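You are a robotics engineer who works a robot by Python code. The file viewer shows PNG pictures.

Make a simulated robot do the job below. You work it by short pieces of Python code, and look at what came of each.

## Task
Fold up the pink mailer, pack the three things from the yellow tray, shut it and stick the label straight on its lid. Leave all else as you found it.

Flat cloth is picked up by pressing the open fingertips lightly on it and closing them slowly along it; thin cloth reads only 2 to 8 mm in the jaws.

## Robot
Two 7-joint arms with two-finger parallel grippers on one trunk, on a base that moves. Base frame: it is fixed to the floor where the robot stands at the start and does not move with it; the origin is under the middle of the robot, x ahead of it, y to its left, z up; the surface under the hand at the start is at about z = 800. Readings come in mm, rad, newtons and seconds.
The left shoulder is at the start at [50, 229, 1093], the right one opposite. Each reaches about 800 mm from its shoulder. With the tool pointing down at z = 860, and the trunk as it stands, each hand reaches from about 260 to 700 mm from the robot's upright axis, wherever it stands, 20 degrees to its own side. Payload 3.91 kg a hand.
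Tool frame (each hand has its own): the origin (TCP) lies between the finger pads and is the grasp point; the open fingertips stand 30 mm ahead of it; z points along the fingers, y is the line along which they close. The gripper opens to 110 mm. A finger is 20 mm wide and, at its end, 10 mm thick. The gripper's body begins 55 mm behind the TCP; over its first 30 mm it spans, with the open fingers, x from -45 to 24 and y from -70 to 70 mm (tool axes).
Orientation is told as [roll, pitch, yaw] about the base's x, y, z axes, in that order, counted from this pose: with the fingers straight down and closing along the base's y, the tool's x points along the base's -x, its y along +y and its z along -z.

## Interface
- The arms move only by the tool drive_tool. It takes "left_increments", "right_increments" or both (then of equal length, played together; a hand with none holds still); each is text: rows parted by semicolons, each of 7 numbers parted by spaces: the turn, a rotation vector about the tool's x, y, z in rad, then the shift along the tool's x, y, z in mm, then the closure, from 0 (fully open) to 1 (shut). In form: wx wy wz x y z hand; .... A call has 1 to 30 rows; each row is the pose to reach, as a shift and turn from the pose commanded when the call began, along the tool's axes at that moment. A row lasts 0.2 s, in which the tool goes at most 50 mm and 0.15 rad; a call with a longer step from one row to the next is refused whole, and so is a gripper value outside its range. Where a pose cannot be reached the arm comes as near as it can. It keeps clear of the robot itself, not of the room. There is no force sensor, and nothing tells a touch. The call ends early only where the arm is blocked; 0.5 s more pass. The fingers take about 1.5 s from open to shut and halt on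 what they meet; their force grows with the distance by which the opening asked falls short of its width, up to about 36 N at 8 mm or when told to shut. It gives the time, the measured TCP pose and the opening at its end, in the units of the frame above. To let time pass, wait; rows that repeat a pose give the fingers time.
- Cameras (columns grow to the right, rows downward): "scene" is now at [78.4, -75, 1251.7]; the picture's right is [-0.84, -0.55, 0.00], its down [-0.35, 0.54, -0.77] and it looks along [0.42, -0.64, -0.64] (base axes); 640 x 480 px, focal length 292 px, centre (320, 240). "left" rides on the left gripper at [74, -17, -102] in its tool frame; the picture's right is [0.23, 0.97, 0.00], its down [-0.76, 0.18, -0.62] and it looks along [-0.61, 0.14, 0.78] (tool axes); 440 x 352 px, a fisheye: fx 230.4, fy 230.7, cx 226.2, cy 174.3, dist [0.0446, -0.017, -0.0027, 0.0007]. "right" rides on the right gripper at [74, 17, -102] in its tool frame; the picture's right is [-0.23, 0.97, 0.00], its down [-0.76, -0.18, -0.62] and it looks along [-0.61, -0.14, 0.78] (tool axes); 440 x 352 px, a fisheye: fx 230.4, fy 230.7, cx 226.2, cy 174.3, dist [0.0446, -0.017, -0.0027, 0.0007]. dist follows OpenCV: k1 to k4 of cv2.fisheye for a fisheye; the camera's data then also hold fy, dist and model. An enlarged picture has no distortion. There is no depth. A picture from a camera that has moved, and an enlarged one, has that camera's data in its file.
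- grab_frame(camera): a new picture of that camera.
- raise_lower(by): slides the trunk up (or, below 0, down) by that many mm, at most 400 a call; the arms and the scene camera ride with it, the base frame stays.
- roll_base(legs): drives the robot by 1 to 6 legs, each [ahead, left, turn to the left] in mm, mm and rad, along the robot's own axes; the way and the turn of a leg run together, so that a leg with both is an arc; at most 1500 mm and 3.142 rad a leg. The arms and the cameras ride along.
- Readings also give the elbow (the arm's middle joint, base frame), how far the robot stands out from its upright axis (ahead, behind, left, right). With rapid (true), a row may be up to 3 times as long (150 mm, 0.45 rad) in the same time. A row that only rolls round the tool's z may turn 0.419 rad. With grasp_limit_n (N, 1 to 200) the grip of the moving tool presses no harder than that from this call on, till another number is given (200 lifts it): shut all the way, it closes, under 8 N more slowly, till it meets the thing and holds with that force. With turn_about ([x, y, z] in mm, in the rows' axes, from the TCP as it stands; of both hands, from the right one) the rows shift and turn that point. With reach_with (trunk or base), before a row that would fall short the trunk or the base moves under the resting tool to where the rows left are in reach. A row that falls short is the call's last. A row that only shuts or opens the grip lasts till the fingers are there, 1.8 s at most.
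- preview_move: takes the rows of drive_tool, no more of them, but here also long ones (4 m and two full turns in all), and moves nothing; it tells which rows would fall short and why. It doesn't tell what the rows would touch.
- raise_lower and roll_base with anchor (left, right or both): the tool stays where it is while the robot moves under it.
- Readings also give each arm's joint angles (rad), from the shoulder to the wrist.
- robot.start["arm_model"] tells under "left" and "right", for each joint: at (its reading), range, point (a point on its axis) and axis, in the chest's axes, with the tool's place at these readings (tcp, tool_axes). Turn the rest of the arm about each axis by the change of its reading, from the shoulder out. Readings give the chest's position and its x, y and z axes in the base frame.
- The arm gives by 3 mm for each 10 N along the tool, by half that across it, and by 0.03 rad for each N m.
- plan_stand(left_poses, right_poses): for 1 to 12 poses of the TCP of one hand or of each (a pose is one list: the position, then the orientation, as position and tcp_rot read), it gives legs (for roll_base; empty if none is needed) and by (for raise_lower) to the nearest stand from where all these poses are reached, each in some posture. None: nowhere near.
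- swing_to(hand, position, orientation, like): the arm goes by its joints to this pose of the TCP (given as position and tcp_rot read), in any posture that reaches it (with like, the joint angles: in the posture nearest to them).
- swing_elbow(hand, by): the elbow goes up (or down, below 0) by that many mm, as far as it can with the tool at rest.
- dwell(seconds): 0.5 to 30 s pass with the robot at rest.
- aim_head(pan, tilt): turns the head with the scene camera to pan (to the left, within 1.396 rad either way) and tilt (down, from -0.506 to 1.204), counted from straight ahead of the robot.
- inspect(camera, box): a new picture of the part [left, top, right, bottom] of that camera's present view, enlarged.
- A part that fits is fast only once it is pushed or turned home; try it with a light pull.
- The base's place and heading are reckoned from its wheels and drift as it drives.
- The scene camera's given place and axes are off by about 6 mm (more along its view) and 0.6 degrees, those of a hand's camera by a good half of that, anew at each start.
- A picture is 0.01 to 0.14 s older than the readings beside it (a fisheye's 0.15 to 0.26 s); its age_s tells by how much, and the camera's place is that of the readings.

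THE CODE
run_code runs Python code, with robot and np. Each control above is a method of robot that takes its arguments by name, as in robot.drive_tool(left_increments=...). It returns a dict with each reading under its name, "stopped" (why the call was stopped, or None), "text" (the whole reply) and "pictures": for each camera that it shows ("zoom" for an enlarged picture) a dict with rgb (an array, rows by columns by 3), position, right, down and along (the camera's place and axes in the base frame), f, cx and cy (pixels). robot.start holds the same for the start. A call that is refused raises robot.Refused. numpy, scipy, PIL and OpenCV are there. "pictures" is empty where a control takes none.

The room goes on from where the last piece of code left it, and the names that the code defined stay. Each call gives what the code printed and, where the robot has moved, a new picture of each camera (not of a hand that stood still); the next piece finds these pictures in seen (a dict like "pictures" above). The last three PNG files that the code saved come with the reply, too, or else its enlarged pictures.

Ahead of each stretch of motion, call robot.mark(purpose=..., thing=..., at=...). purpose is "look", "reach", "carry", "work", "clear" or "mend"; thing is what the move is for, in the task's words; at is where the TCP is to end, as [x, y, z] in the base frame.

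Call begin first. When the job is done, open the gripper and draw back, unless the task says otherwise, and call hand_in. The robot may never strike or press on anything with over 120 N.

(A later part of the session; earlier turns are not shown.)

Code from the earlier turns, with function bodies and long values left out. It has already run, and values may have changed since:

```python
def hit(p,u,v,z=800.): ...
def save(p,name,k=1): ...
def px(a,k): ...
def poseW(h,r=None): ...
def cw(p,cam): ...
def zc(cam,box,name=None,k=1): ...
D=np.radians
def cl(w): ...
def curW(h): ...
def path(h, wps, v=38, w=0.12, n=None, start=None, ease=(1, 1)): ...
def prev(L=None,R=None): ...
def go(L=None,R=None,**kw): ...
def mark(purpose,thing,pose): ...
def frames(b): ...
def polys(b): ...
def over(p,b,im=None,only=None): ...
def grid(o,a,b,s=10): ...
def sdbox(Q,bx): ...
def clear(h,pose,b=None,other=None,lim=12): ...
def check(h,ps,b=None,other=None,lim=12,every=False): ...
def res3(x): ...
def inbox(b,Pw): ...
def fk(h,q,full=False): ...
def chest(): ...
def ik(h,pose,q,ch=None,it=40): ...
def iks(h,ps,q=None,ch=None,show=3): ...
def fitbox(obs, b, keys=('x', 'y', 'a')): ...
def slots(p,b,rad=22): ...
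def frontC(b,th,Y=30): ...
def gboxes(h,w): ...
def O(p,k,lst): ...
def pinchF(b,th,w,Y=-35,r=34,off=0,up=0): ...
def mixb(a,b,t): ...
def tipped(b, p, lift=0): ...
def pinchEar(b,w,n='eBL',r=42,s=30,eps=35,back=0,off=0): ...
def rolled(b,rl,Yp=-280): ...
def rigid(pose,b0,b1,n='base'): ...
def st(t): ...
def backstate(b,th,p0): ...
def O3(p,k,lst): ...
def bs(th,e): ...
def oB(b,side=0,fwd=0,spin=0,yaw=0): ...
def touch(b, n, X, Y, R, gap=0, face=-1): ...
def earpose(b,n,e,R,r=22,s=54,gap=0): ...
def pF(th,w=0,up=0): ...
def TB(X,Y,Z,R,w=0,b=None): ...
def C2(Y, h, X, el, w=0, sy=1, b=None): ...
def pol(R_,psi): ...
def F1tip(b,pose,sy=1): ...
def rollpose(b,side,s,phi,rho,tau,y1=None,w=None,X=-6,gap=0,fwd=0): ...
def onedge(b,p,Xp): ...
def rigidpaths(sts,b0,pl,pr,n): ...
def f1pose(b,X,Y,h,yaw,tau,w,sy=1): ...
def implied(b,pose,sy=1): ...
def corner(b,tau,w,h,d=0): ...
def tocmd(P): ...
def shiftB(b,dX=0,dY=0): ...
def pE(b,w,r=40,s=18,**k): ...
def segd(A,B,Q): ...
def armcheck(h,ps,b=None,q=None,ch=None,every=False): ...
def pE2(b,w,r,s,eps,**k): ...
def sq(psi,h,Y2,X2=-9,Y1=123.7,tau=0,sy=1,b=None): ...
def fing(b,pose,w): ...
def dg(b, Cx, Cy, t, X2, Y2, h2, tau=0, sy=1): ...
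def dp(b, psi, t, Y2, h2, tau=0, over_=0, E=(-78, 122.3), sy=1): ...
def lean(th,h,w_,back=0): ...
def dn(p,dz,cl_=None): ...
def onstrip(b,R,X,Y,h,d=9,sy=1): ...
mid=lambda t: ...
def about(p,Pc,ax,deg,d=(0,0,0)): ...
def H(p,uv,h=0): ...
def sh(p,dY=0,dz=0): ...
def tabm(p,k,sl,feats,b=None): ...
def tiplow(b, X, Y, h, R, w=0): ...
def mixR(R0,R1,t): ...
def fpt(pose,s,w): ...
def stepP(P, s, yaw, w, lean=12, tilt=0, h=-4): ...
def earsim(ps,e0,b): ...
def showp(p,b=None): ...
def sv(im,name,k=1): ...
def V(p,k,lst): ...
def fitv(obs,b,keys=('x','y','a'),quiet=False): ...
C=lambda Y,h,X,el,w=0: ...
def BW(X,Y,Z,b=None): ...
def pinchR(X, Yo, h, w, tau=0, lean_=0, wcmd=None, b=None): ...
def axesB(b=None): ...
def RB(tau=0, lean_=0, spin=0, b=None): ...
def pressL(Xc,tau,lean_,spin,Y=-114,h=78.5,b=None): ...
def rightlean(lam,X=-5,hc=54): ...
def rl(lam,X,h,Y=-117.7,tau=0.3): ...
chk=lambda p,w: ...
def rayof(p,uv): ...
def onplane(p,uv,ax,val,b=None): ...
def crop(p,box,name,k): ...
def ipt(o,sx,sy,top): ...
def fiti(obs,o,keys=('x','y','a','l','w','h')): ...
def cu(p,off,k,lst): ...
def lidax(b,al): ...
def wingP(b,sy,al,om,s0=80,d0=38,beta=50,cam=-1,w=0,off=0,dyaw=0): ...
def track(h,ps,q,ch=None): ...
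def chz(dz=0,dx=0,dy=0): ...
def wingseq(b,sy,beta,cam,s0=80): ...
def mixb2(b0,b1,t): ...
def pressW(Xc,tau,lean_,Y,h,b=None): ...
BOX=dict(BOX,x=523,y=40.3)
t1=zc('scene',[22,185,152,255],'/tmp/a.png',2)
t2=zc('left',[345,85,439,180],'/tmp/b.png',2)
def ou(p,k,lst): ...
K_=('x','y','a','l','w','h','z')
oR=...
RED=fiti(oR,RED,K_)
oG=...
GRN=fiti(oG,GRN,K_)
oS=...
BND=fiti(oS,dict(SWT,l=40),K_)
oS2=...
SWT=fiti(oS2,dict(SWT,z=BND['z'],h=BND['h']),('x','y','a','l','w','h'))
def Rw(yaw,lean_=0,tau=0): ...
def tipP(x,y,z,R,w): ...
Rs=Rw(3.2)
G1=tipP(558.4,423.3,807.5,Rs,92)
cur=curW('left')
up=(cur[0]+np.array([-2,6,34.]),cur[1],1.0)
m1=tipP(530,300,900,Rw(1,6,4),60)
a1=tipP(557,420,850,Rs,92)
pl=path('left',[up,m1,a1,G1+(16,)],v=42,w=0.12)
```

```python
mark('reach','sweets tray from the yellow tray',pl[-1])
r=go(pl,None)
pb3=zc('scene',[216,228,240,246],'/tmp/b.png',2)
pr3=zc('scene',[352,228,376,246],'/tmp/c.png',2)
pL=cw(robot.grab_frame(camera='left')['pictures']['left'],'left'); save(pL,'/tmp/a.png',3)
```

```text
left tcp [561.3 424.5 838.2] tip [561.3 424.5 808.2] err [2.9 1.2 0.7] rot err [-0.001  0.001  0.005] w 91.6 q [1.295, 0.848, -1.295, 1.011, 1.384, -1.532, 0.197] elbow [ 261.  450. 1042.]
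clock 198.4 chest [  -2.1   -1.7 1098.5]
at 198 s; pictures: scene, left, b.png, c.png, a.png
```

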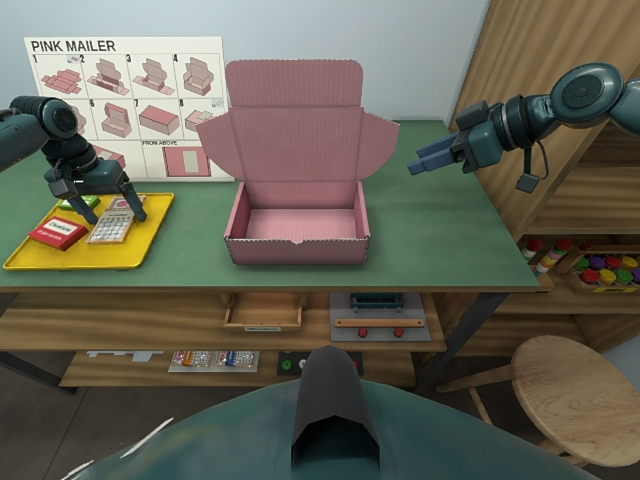

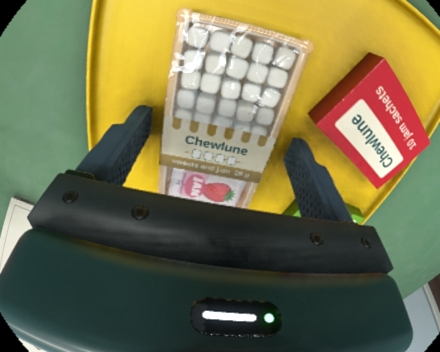

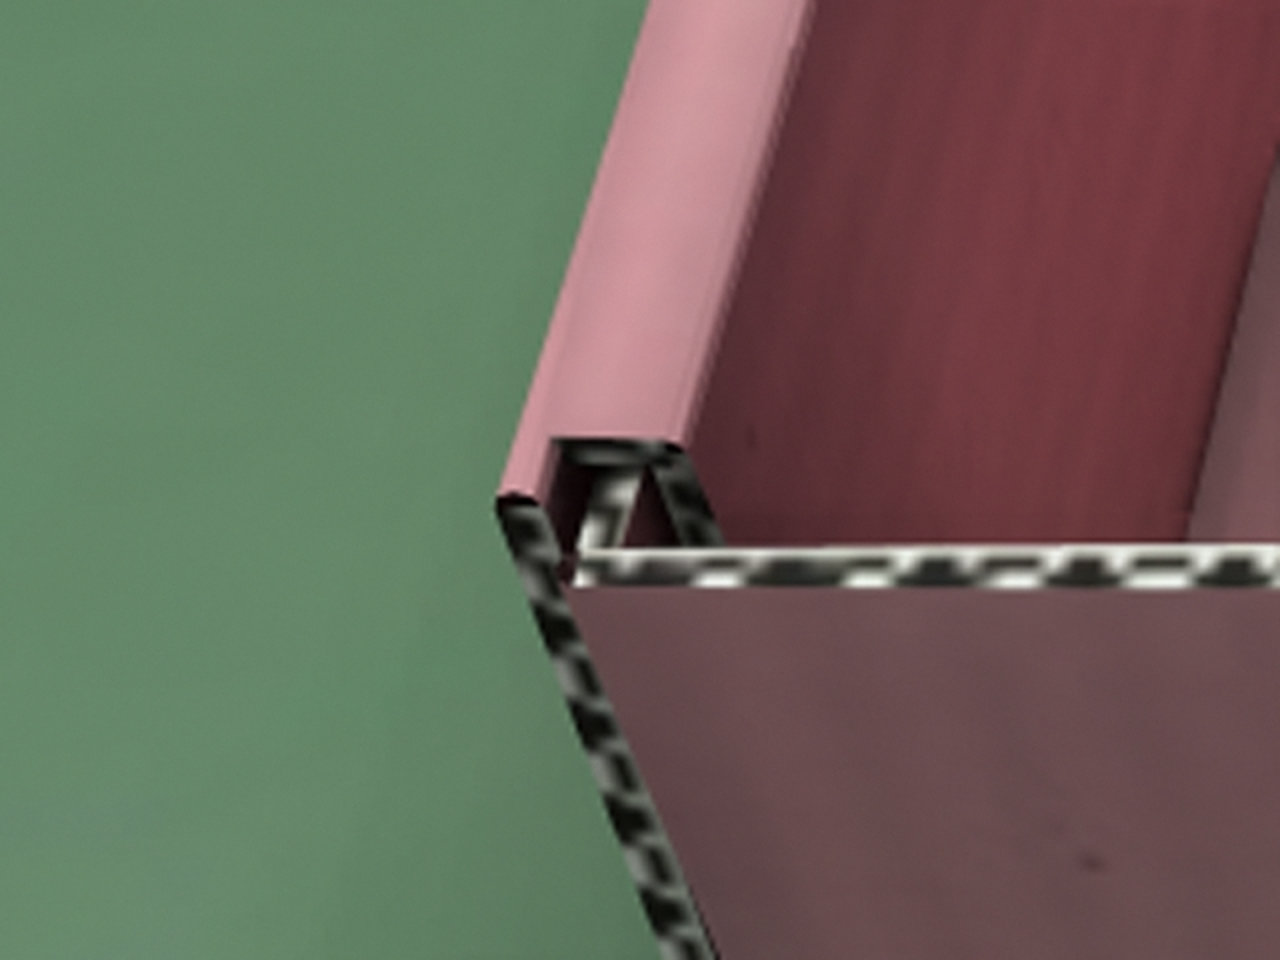

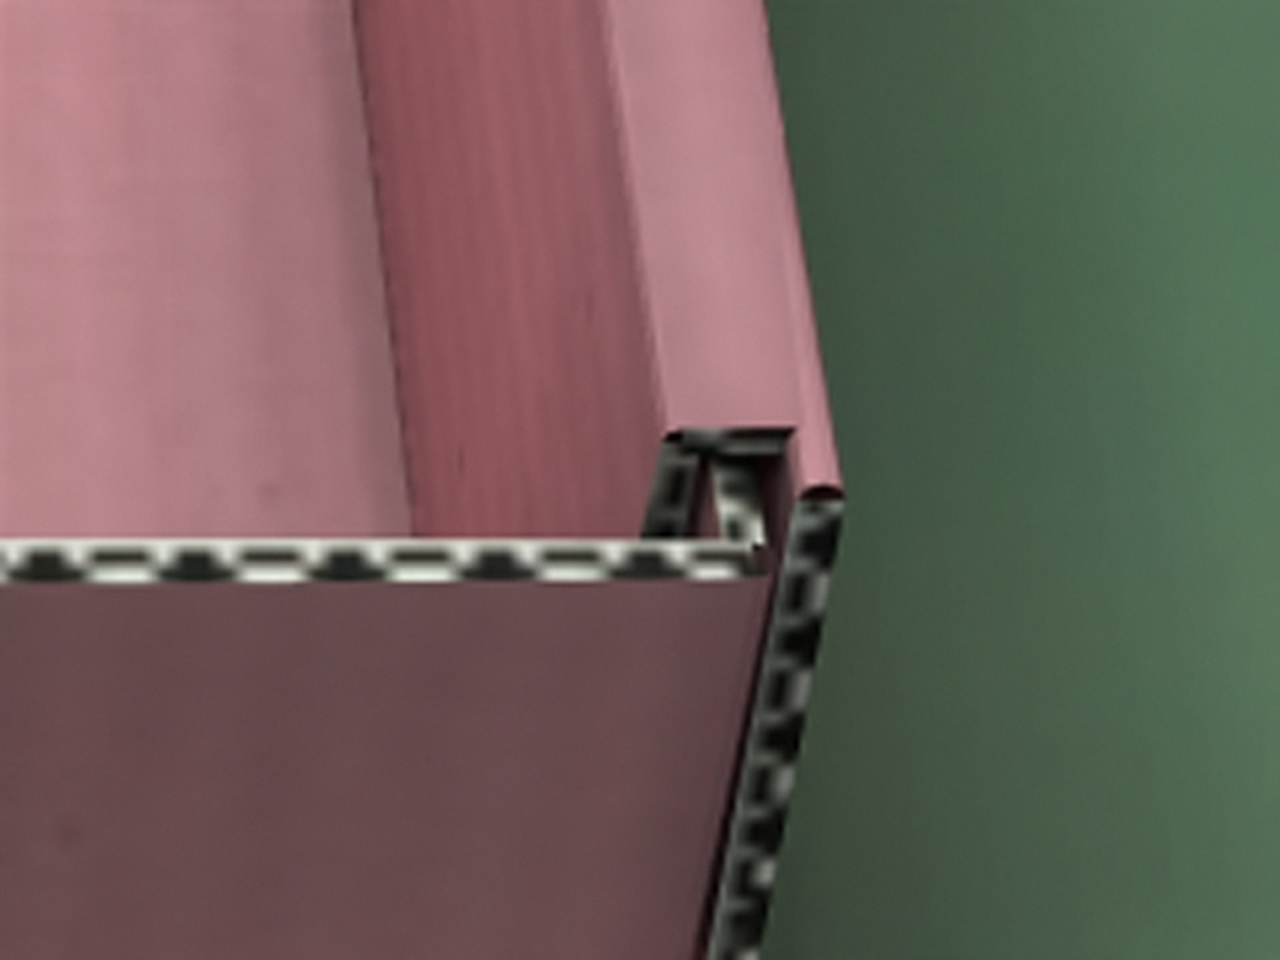

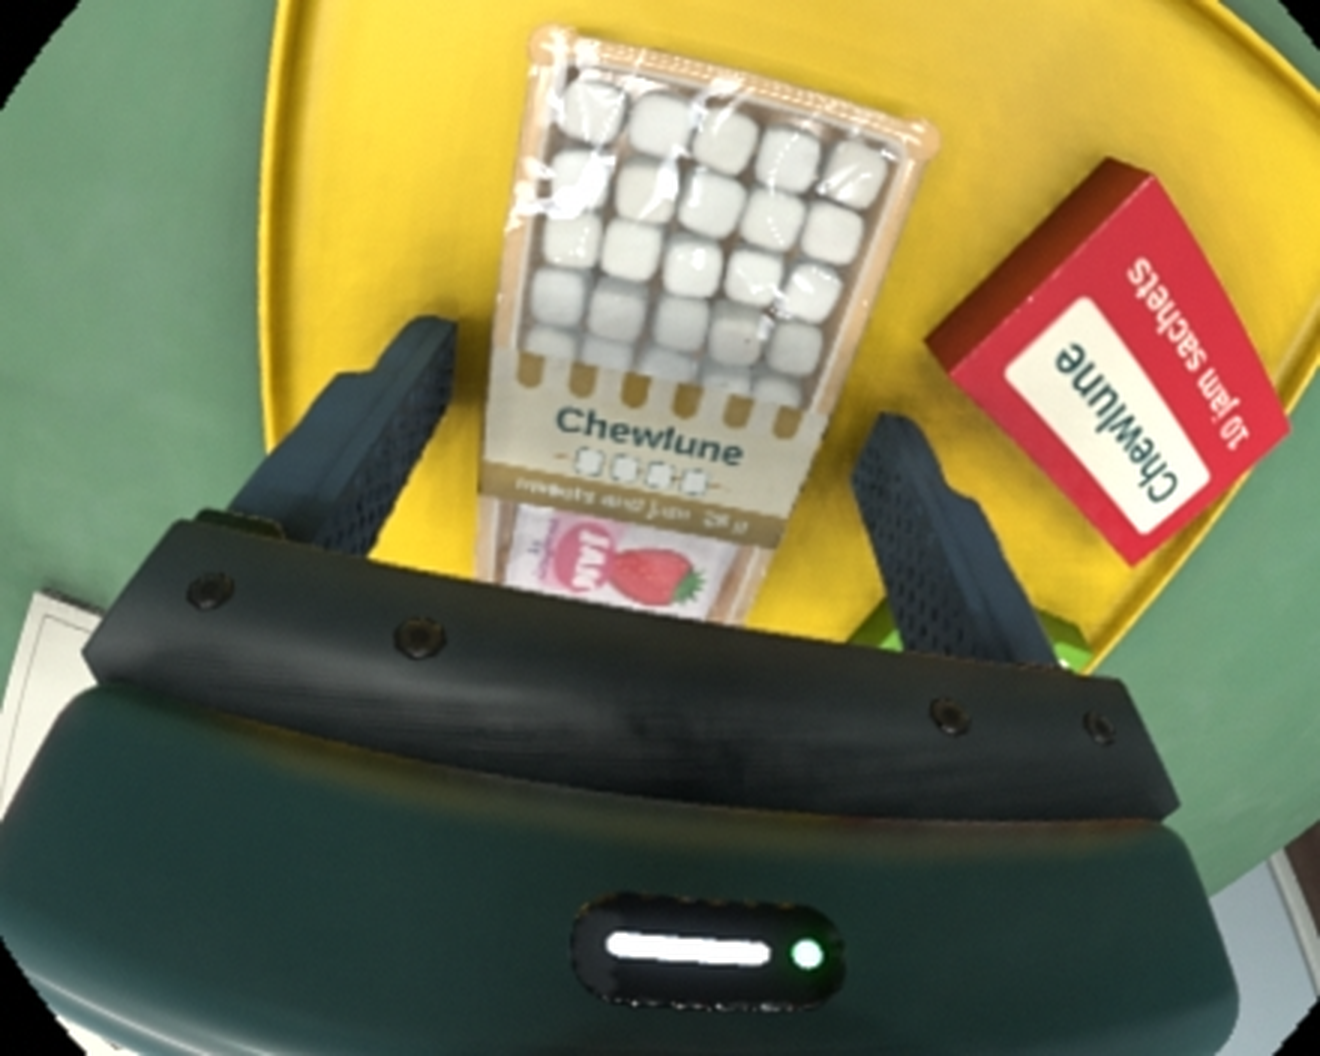

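```python
oRc=ou(pL,3,[((1111,156),(-1,-1,0)),((925,341),(1,-1,0)),((1153,177),(-1,-1,1)),((948,376),(1,-1,1)),((1136,567),(1,1,1)),((1292,432),(-1,1,1))])
RED=fiti(oR+oRc+oRc,RED,K_)
oSc=ou(pL,3,[((491,346),(-1,-1,1)),((831,413),(-1,1,1)),((477,494),(1,-1,1)),((779,549),(1,1,1))])
BND=fiti(oS+oSc+oSc,BND,K_)
oS2c=ou(pL,3,[((553,47),(-1,-1,1)),((918,139),(-1,1,1))])
SWT=fiti(oS2+oS2c+oS2c,dict(SWT,z=BND['z'],h=BND['h']),('x','y','a','l','w','h'))
zt=BND['z']+BND['h']
Pa,Ra=poseW('left')
for uv in [(556,25),(925,119),(530,45),(940,140),(491,346),(831,413)]: print(np.round(Ra.T@(np.array(hit(pL,*px(uv,3),zt))-Pa),1))
for uv in [(1319,330),(1250,450),(1160,580),(1085,665),(1319,365),(1100,672)]: print('rim',np.round(hit(pL,*px(uv,3),810),1))
psb=zc('scene',[190,50,410,275]); sv(over(psb,BOX),'/tmp/b.png',2)
```

```text
{'x': 517.9, 'y': 524.0, 'a': -20.7, 'l': 57.4, 'w': 84.0, 'h': 16.0, 'z': 806.1} rms 1.49
{'x': 566.9, 'y': 423.3, 'a': 2.9, 'l': 36.5, 'w': 68.5, 'h': 13.1, 'z': 806.6} rms 0.97
{'x': 558.7, 'y': 423.4, 'a': 3.9, 'l': 132.6, 'w': 64.1, 'h': 11.8, 'z': 806.6} rms 0.51
[ 72.2 -33.4  18.7]
[72.5 29.8 18.6]
[ 68.2 -37.   18.7]
[69.9 33.6 18.6]
[ 11.9 -36.3  18.6]
[12.7 32.5 18.5]
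rim [480.2 578.5 810. ]
rim [519.5 580.9 810. ]
rim [568.5 584.  810. ]
rim [608.3 583.5 810. ]
rim [487.9 586.7 810. ]
rim [610.2 592.8 810. ]
at 198 s; pictures: b.png
```

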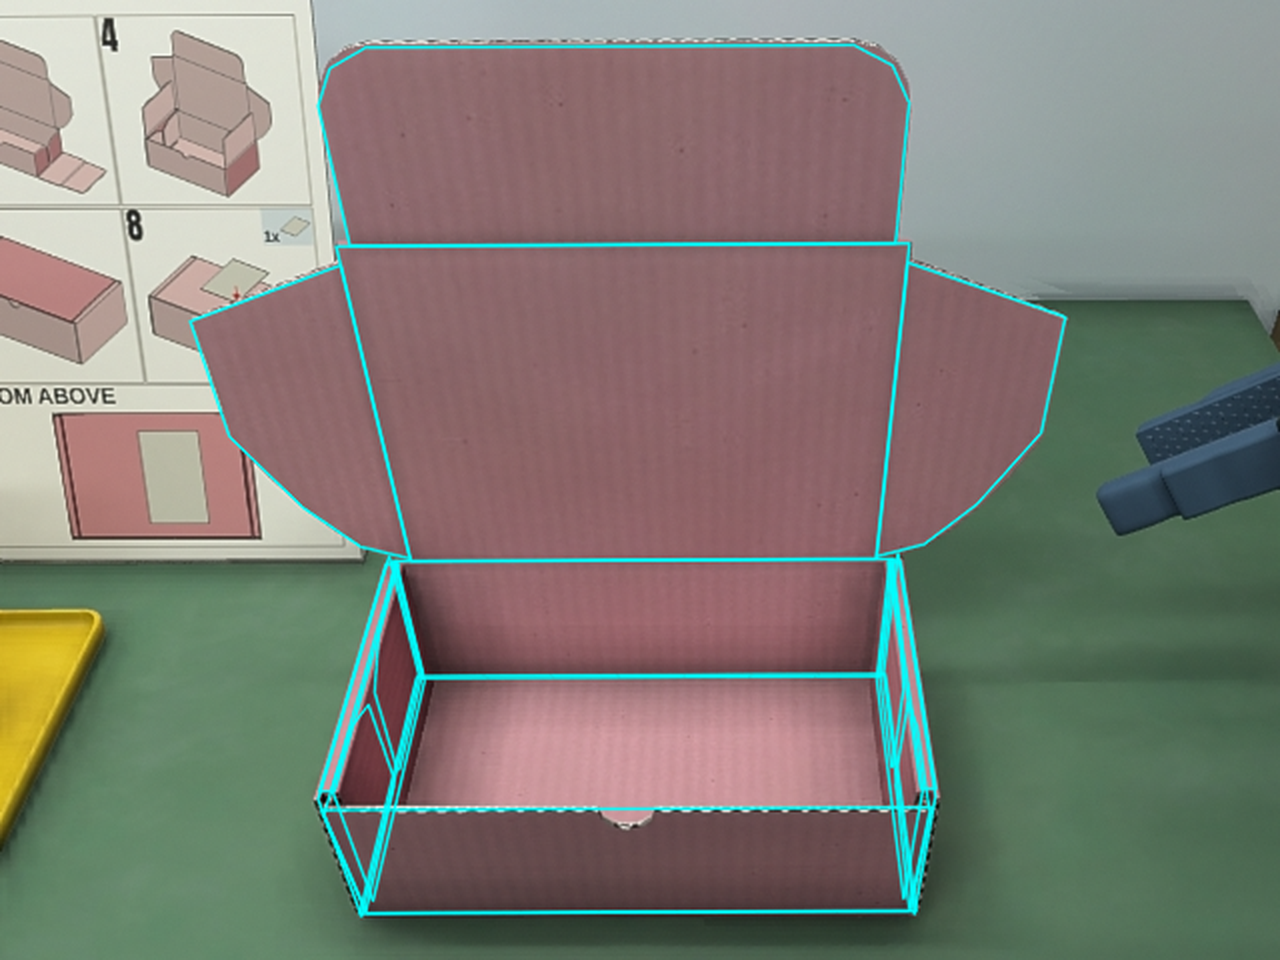

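```python
cur=curW('left'); c=cl(56)
g=(cur[0],cur[1],c)
mark('reach','sweets tray',g)
r=go([g],None,grasp_limit_n=12)
wg=r['left_gripper_width']
assert 62<wg<76
Rp=Rw(-90)
w1=tipP(554,418,845,Rw(2),56); w2=tipP(520,300,900,Rw(-35),56); w3=tipP(506,150,908,Rw(-78),56); w4=tipP(504.5,71,885,Rp,56); w5=tipP(504.5,69,805,Rp,56)
pl=path('left',[w1,w2,w3,w4,w5+(20,)],v=40,w=0.13)
print(len(pl))
for x in pl: print(np.round(x[0]+30*x[1][:,2]),round(np.degrees(np.arctan2(-x[1][1,0],-x[1][0,0]))),end='; ')
def itemcl(ps,l0,l1,hw,hb,ht,b):
    # least distance of a carried thing's corners/edges to the box's panels
    pts=[np.array([x,y,z]) for x in np.linspace(l0,l1,8) for y in np.linspace(-hw,hw,5) for z in (30+hb,30+hb-ht)]
    out=[]
    for P,R,_ in ps:
        Q=np.array([inbox(b,P+R@q) for q in pts]); d=999
        for X,Y,Z in Q:
            if abs(Y)<180: d=min(d,74.5-X)
            ins=abs(Y)<113.5 and -75<X<75
            if Z<76: d=min(d, min(113.5-abs(Y),X+75) if ins else max(abs(Y)-123,-83-X,0))
            else: d=min(d,np.hypot(Z-76,min(abs(abs(Y)-118),abs(X+80))) )
        out.append(round(d))
    return out
print(itemcl(pl,-69,73,37,3,14,BOX))
check('left',[chk(x,69) for x in pl],BOX,other=curW('right'),lim=14); armcheck('left',pl,BOX); print(prev(pl,None))
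```

```text
left tcp [561.4 424.7 838.2] tip [561.4 424.6 808.2] err [3.  1.4 0.7] rot err [-0.001 -0.001  0.005] w 68.4 q [1.295, 0.848, -1.293, 1.011, 1.384, -1.531, 0.197] elbow [ 262.  443. 1043.]
clock 200.4 chest [  -2.    -1.8 1098.5]
20
[556. 421. 829.] 3; [551. 413. 854.] -1; [545. 397. 869.] -8; [537. 374. 881.] -15; [530. 348. 891.] -22; [524. 321. 897.] -29; [519. 296. 900.] -36; [516. 274. 903.] -43; [513. 251. 904.] -50; [511. 228. 906.] -57; [509. 205. 907.] -64; [507. 179. 908.] -71; [506. 150. 908.] -78; [505. 108. 901.] -83; [505.  73. 888.] -89; [504.  70. 874.] -90; [504.  70. 858.] -90; [504.  69. 838.] -90; [504.  69. 817.] -90; [504.  69. 805.] -90; [218, 211, 24, 19, 10, 15, 19, 21, 23, 18, 25, 26, 26, 19, 13, 11, 11, 12, 12, 12]
left 20 rows; nearest: {'tip+/tray': (-1.3, 0), 'tip-/tray': (-0.6, 0), 'fin-/F': (11.3, 19), 'tip+/table': (3.7, 19), 'tip-/table': (3.7, 19), 'tip+/base': (2.8, 19), 'tip-/base': (2.8, 19), 'rail/F': (13.4, 19)}
left arm nearest {'box': (40, 15)}
preview 20 rows: every row is in reach
True
at 200 s; pictures: scene, left
```

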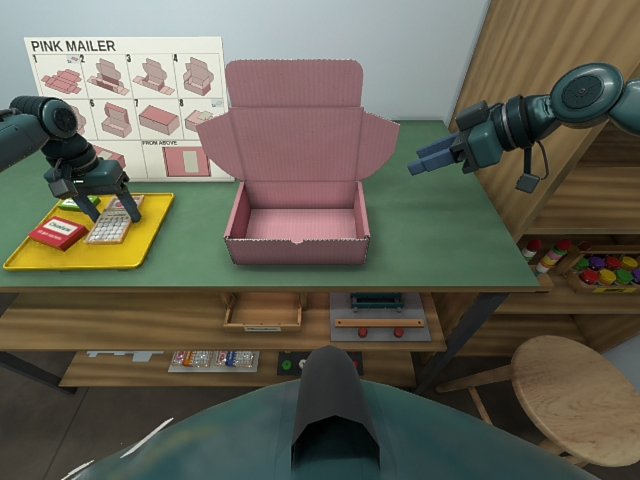

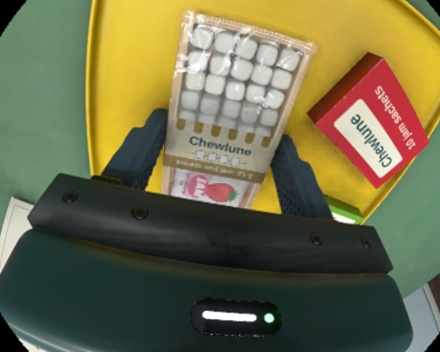

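```python
mark('carry','sweets tray into the mailer',pl[-1])
r=go(pl,None)
pL=cw(robot.grab_frame(camera='left')['pictures']['left'],'left'); sv(over(pL,BOX),'/tmp/a.png',3)
```

```text
left tcp [506.5  69.  835. ] tip [506.4  69.  805. ] err [ 2. -0.  0.] rot err [-0.     0.001  0.003] w 68.4 q [1.33, 0.36, -1.445, 1.419, 1.342, -1.576, -0.525] elbow [ 338.  318. 1027.]
clock 204.9 chest [  -2.2   -1.9 1099. ]
at 205 s; pictures: scene, left, a.png
```

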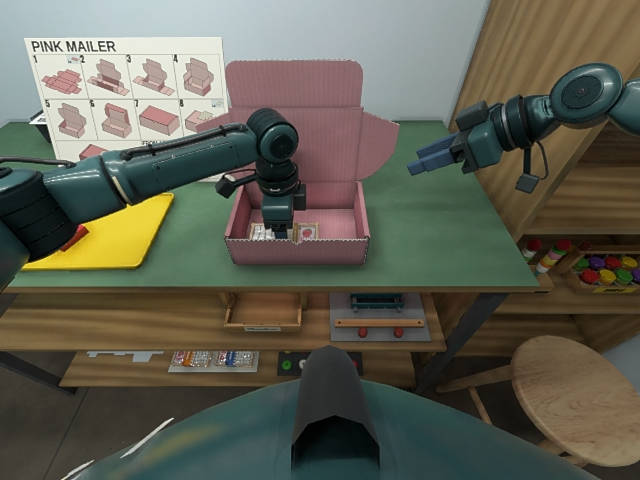

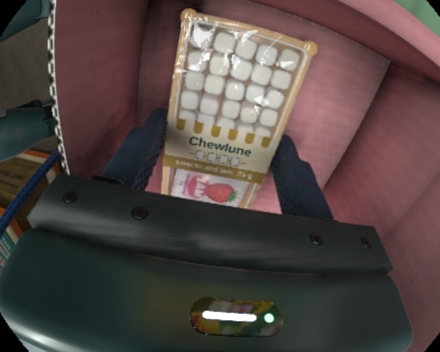

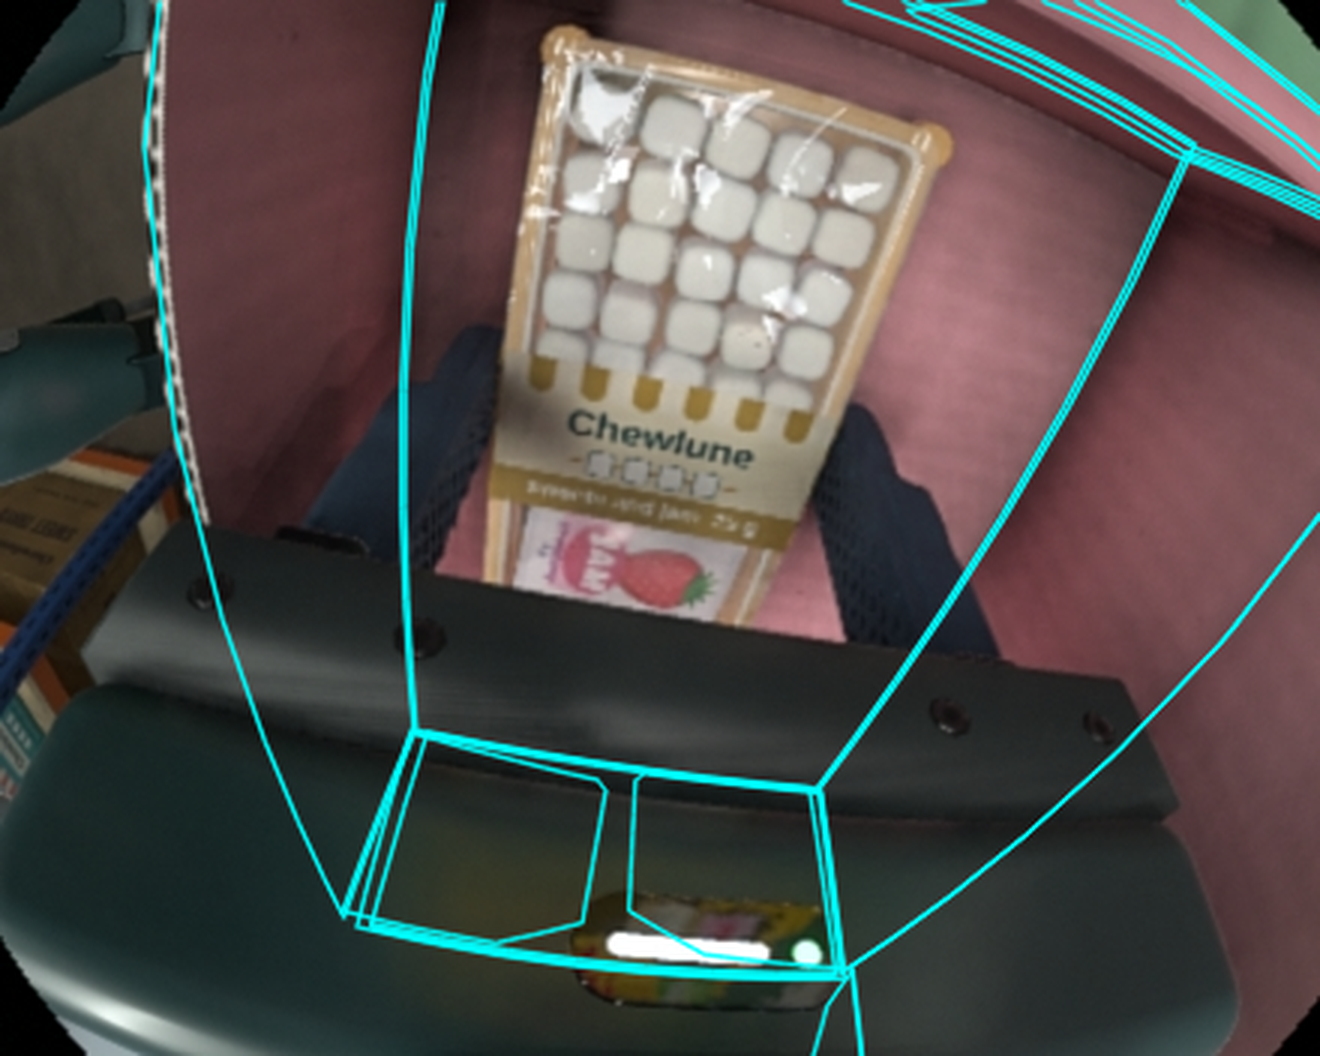

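```python
cur=curW('left')
o1=(cur[0],cur[1],cl(78))
a=D(RED['a']); gx=RED['x']+8*np.cos(a)-2.5; gy=RED['y']+8*np.sin(a)-1.5
Rr=Rw(RED['a'])
w1=tipP(504.5,71,850,Rp,78); w2=tipP(505,105,900,Rw(-86),80); w3=tipP(512,300,905,Rw(-55),93); w4=tipP(gx-1,gy-14,862,Rw(-23),94); w5=tipP(gx,gy,835,Rr,93); w6=tipP(gx,gy,808.5,Rr,93)
pl=[o1]+path('left',[w1,w2,w3,w4,w5,w6+(14,)],start=o1,v=42,w=0.13)
print(len(pl))
for x in pl: print(np.round(x[0]+30*x[1][:,2]),round(110*(1-x[2])),end='; ')
check('left',pl,BOX,lim=12); armcheck('left',pl,BOX); print(prev(pl,None))
```

```text
18
[504.  69. 805.] 78; [504.  69. 825.] 78; [505.  74. 863.] 78; [505.  99. 898.] 80; [506. 129. 902.] 82; [507. 165. 903.] 85; [508. 206. 904.] 87; [510. 249. 905.] 90; [512. 290. 905.] 92; [513. 330. 904.] 93; [515. 373. 900.] 93; [517. 416. 894.] 94; [519. 455. 884.] 94; [521. 488. 872.] 94; [522. 514. 852.] 94; [523. 520. 824.] 93; [523. 520. 811.] 93; [523. 520. 809.] 93; left 18 rows; nearest: {'tip+/table': (3.7, 0), 'tip-/table': (3.7, 0), 'tip+/base': (2.8, 0), 'tip-/base': (2.8, 0), 'tip-/F': (9.9, 0), 'fin-/F': (6.9, 0), 'tip+/tray': (-2.7, 15), 'tip-/tray': (-2.5, 15), 'fin+/tray': (2.5, 17), 'fin-/tray': (2.5, 17)}
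left arm nearest {'box': (40, 0)}
preview 18 rows: every row is in reach
True
at 205 s; pictures: scene
```

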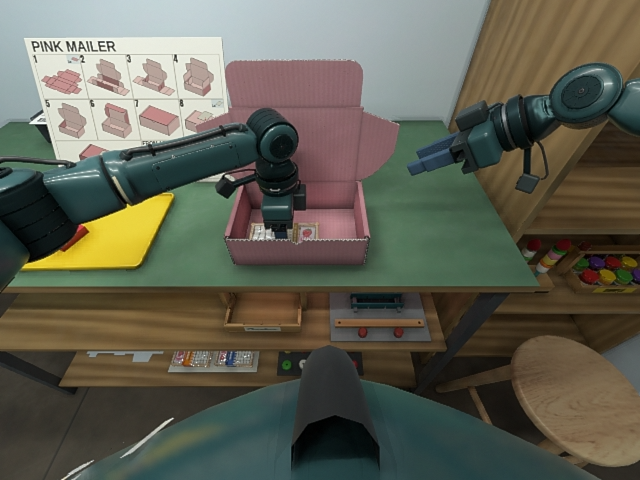

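```python
w5=tipP(gx,gy,830,Rr,93)
mark('clear','sweets tray',w2)
pl=[o1]+path('left',[w1,w2,w3,w4,w5],start=o1,v=42,w=0.13)
r=go(pl[:1],None) if False else None
mark('reach','red box of jam sachets',w6)
r=go(pl,None)
pL=cw(robot.grab_frame(camera='left')['pictures']['left'],'left'); save(pL,'/tmp/a.png',3)
psb=zc('scene',[220,180,375,275],'/tmp/b.png',2)
```

```text
left tcp [521.3 518.9 857.7] tip [521.4 518.9 827.7] err [-1.6 -0.8 -2.3] rot err [ 0.    -0.002 -0.003] w 93.3 q [1.319, 1.014, -1.292, 0.972, 1.424, -1.548, -0.424] elbow [ 226.  479. 1058.]
clock 208.8 chest [  -0.4   -1.  1096. ]
at 209 s; pictures: scene, left, a.png, b.png
```

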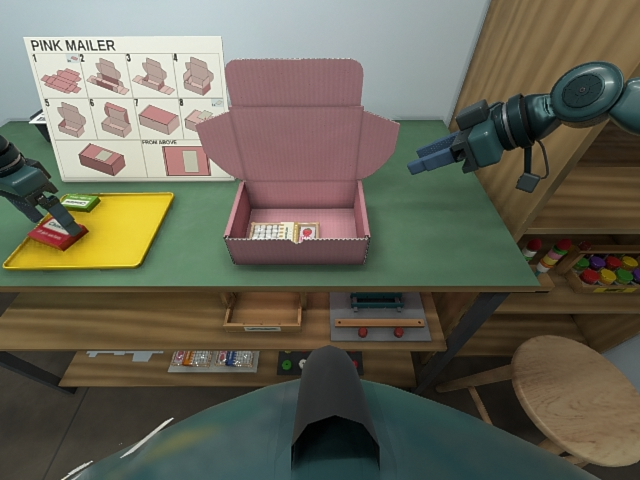

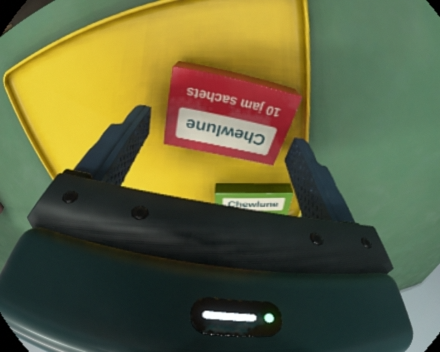

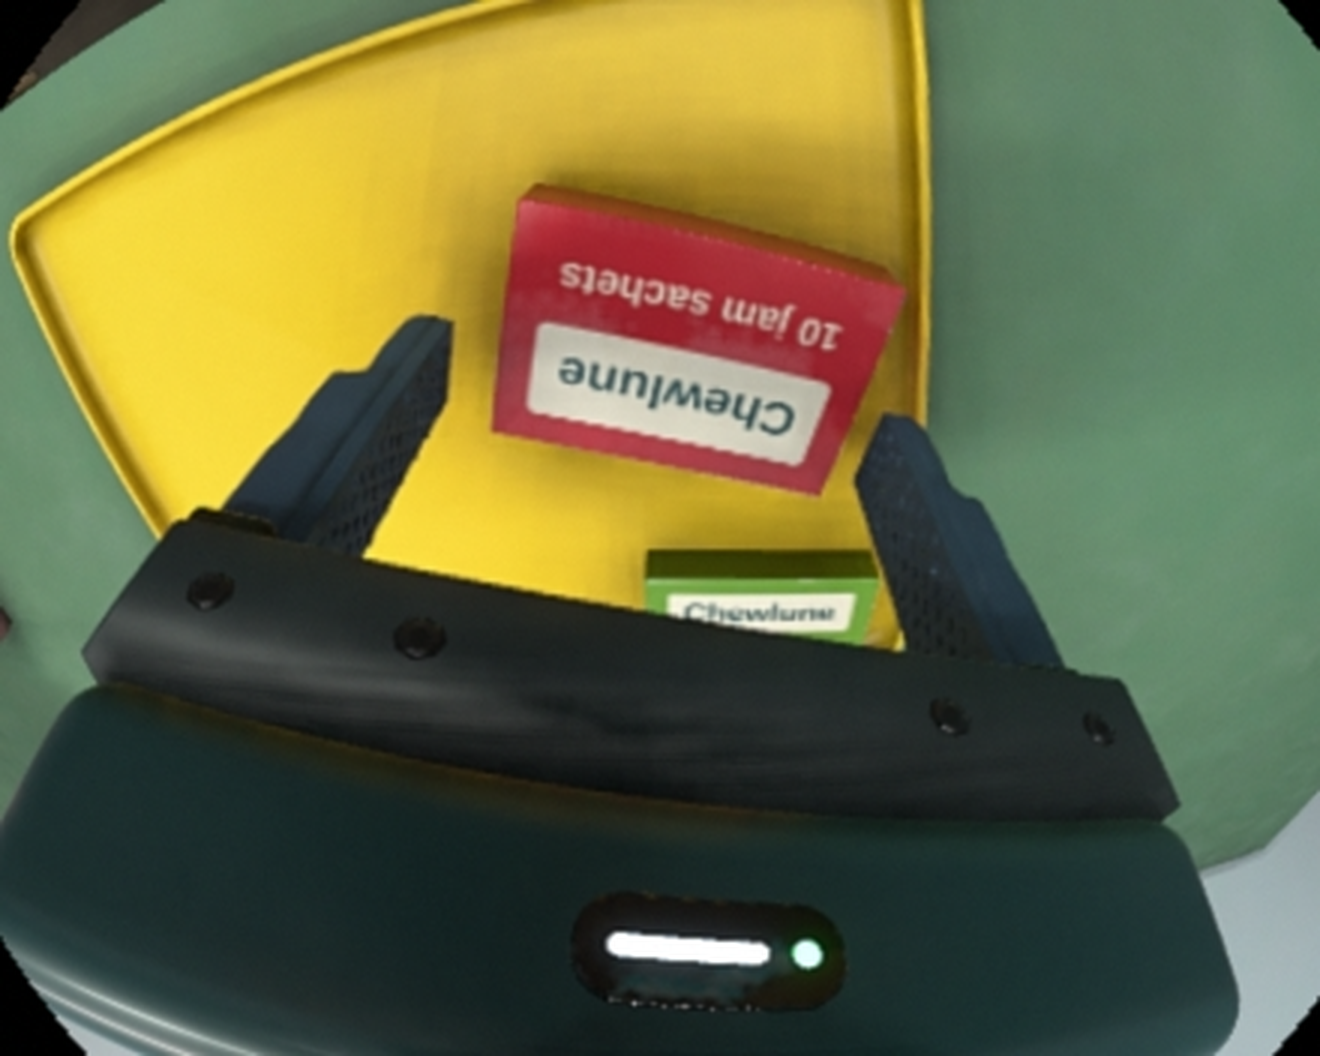

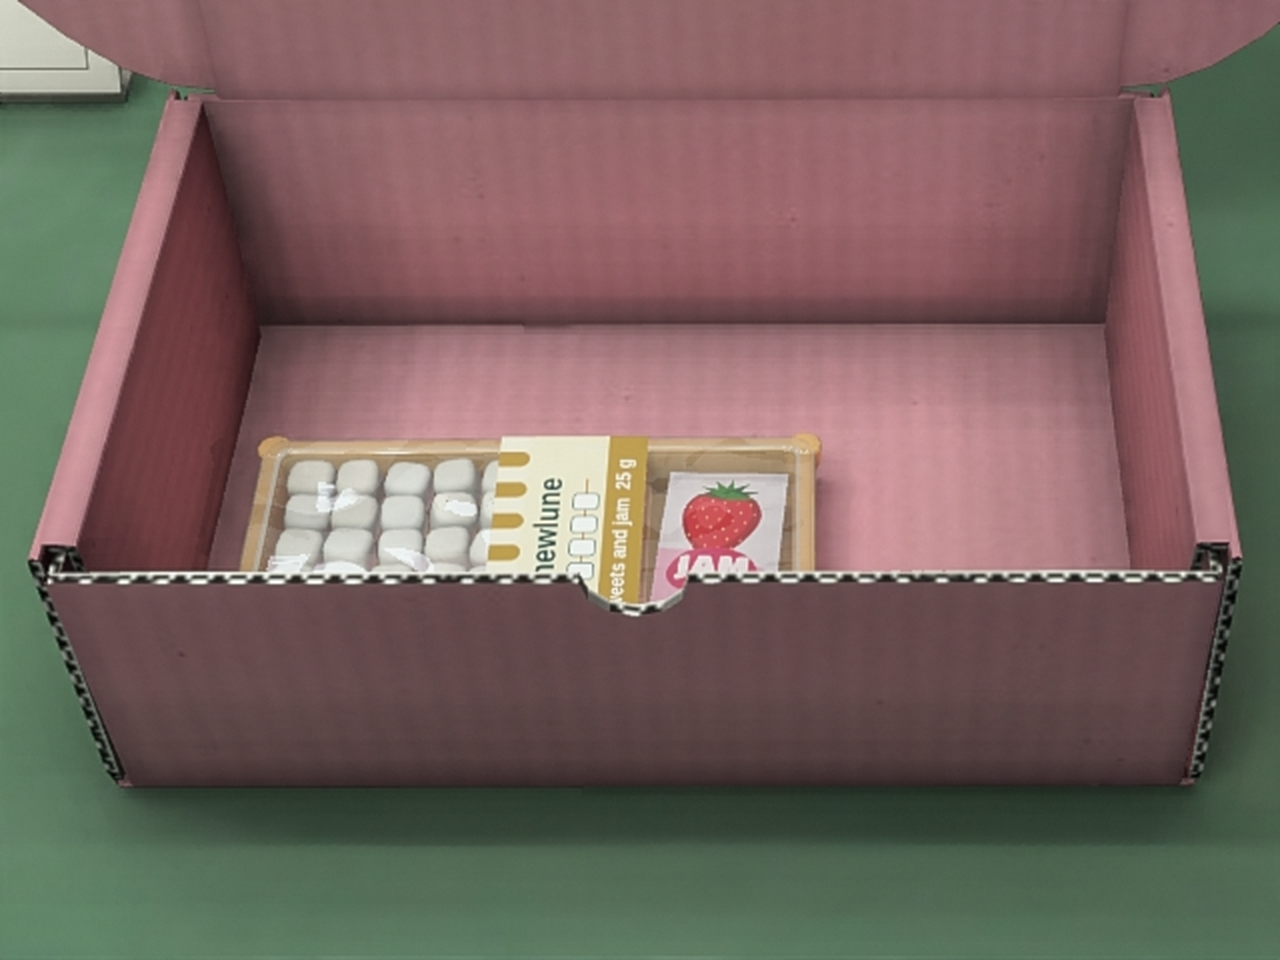

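```python
Pa,Ra=poseW('left'); zt=RED['z']+RED['h']
for uv in [(518,197),(908,290),(821,495),(492,432)]: print('red',np.round(Ra.T@(np.array(hit(pL,*px(uv,3),zt))-Pa),1))
for uv in [(452,322),(446,405),(885,414),(856,482)]: print('finger',np.round(Ra.T@(np.array(hit(pL,*px(uv,3),Pa[2]-30))-Pa),1))
for uv in [(914,395),(912,250),(925,395)]: print('rim',np.round(Ra.T@(np.array(hit(pL,*px(uv,3),809))-Pa),1))
for uv in [(822,445),(258,447),(640,436)]: print('sweets',np.round(onplane(psb,px(uv,2),2,13),1))
for uv in [(1104,325),(261,326),(1128,565)]: print('floor',np.round(onplane(psb,px(uv,2),2,0),1))
oGc=ou(pL,3,[((647,551),(-1,-1,0)),((871,552),(-1,1,0)),((645,577),(-1,-1,1)),((879,580),(-1,1,1))])
GRN=fiti(oG+oGc+oGc,GRN,K_)
```

```text
red [ 34.  -39.2  35.5]
red [34.  44.  35.6]
red [-22.1  43.7  35.7]
red [-22.5 -38.8  35.6]
finger [  6.6 -48.9  29.9]
finger [-13.9 -49.1  30. ]
finger [ 6.5 48.  30. ]
finger [-12.8  48.4  30.1]
rim [ 5.1 62.  48.8]
rim [40.2 46.7 48.7]
rim [ 5.9 64.9 48.8]
sweets [ 15.2 -37.9  13. ]
sweets [ 15.4 101.3  13. ]
sweets [18.6  7.2 13. ]
floor [  72.9 -113.1    0. ]
floor [ 74.1 111.9   0. ]
floor [ -13.5 -112.1    0. ]
{'x': 609.8, 'y': 533.6, 'a': -7.7, 'l': 39.9, 'w': 68.5, 'h': 12.9, 'z': 805.2} rms 0.82
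at 209 s; pictures: none, as the robot has not moved
```

```python
cur=curW('left'); Rr=cur[1]
tgt=cur[0]+Rr@np.array([-2.5,2.6,20.5])
g0=(tgt,Rr,cl(91))
pl=path('left',[(cur[0]+Rr@np.array([-2.2,2.4,8]),Rr,cl(93)),(tgt,Rr,cl(93))],n=3,ease=(0,1))
pl=pl+[(tgt,Rr,cl(68))]
mark('reach','red box of jam sachets',g0)
r=go(pl,None,grasp_limit_n=12)
pL=cw(robot.grab_frame(camera='left')['pictures']['left'],'left'); save(pL,'/tmp/a.png',3)
```

```text
left tcp [526.7 519.4 838.4] tip [526.7 519.4 808.4] err [ 0.5 -1.8 -1.1] rot err [-0.002 -0.002 -0.003] w 84.8 q [1.292, 0.986, -1.312, 0.918, 1.435, -1.496, -0.449] elbow [ 228.  475. 1054.]
clock 210.6 chest [  -1.2   -0.8 1099.3]
at 211 s; pictures: scene, left, a.png
```

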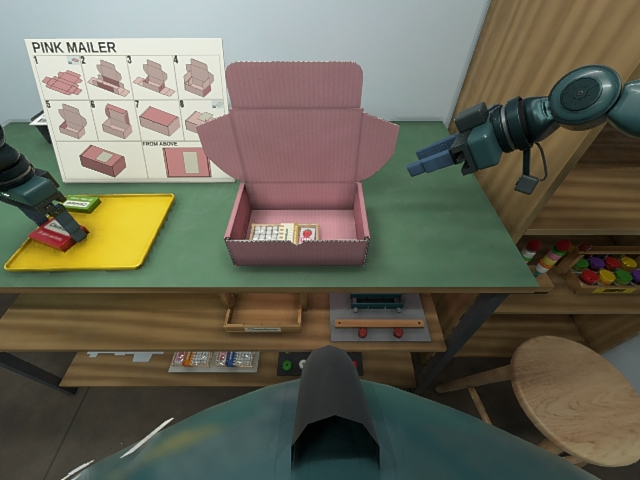

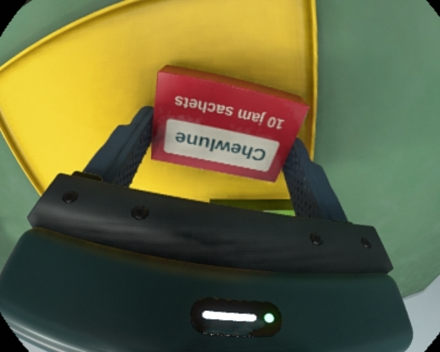

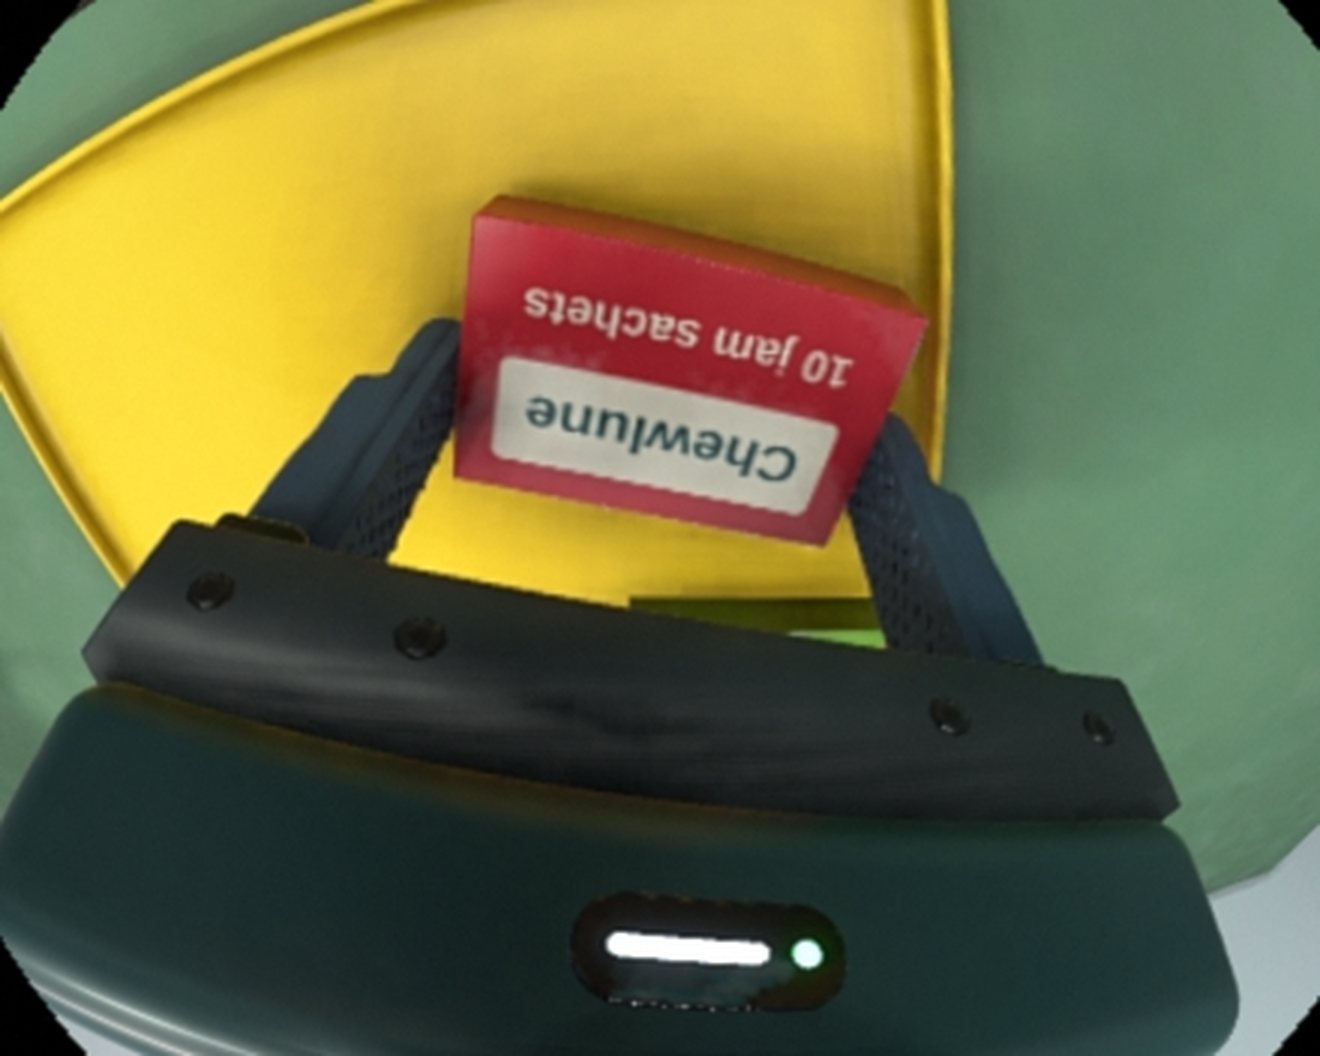

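```python
Pa,Ra=poseW('left')
for zt in (822,819):
    print(zt,[np.round(Ra.T@(np.array(hit(pL,*px(uv,3),zt))-Pa),1).tolist() for uv in [(473,215),(927,320),(826,547),(453,476)]])
for zt in (806,803): print(zt,[np.round(Ra.T@(np.array(hit(pL,*px(uv,3),zt))-Pa),1).tolist() for uv in [(499,194),(905,291)]])
```

```text
822 [[37.8, -41.1, 16.4], [37.8, 43.7, 16.3], [-19.4, 43.8, 16.4], [-19.0, -41.0, 16.5]]
819 [[36.9, -41.8, 19.4], [36.9, 45.1, 19.3], [-21.7, 45.2, 19.4], [-21.2, -41.7, 19.5]]
806 [[38.4, -40.3, 32.4], [38.0, 43.9, 32.3]]
803 [[37.7, -40.9, 35.4], [37.2, 45.2, 35.3]]
at 211 s; pictures: none, as the robot has not moved
```

```python
c_=68
w1=tipP(526,512,845,Rw(-22),c_); w2=tipP(515,330,902,Rw(-50),c_); w3=tipP(510,90,908,Rw(-82),c_); w4=tipP(511,-38,880,Rp,c_); w5=tipP(511,-42,840,Rp,c_); w6=tipP(511,-42,804.8,Rp,c_)
pl=path('left',[w1,w2,w3,w4,w5,w6+(18,)],v=44,w=0.13)
print(len(pl))
for x in pl: print(np.round(x[0]+30*x[1][:,2]),end='; ')
print(itemcl(pl,-20,38,43,3,16,BOX))
check('left',[chk(x,85) for x in pl],BOX,other=curW('right'),lim=14); armcheck('left',pl,BOX); ok=prev(pl,None)
assert ok
mark('carry','red box of jam sachets into the mailer',pl[-1])
r=go(pl,None)
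pL=cw(robot.grab_frame(camera='left')['pictures']['left'],'left'); save(pL,'/tmp/a.png',2)
psb=zc('scene',[220,180,375,275],'/tmp/b.png',2)
```

```text
20
[526. 517. 831.]; [526. 502. 855.]; [524. 473. 872.]; [521. 434. 885.]; [518. 391. 895.]; [516. 348. 901.]; [514. 310. 903.]; [513. 272. 904.]; [512. 234. 906.]; [511. 195. 907.]; [511. 157. 907.]; [510. 119. 908.]; [510.  80. 908.]; [510.  35. 904.]; [511. -10. 895.]; [511. -36. 883.]; [511. -42. 848.]; [511. -42. 823.]; [511. -42. 807.]; [511. -42. 805.]; [307, 292, 27, 22, 22, 24, 25, 26, 27, 25, 25, 26, 32, 30, 27, 21, 11, 11, 11, 11]
left 20 rows; nearest: {'tip+/tray': (0.6, 0), 'tip-/tray': (0.6, 0), 'fin-/F': (9.7, 19), 'tip+/table': (3.5, 19), 'tip-/table': (3.5, 19), 'tip+/base': (2.6, 19), 'tip-/base': (2.6, 19), 'tip-/F': (12.8, 19)}
left arm nearest {'box': (34, 19)}
preview 20 rows: every row is in reach
left tcp [510.8 -42.  835.1] tip [510.8 -41.9 805.1] err [-0.2 -0.   0.3] rot err [ 0.003 -0.    -0.   ] w 84.7 q [1.356, 0.016, -1.47, 1.101, 1.335, -1.564, -0.497] elbow [ 353.  212. 1034.]
clock 214.9 chest [  -1.9   -2.5 1098.8]
at 215 s; pictures: scene, left, a.png, b.png
```

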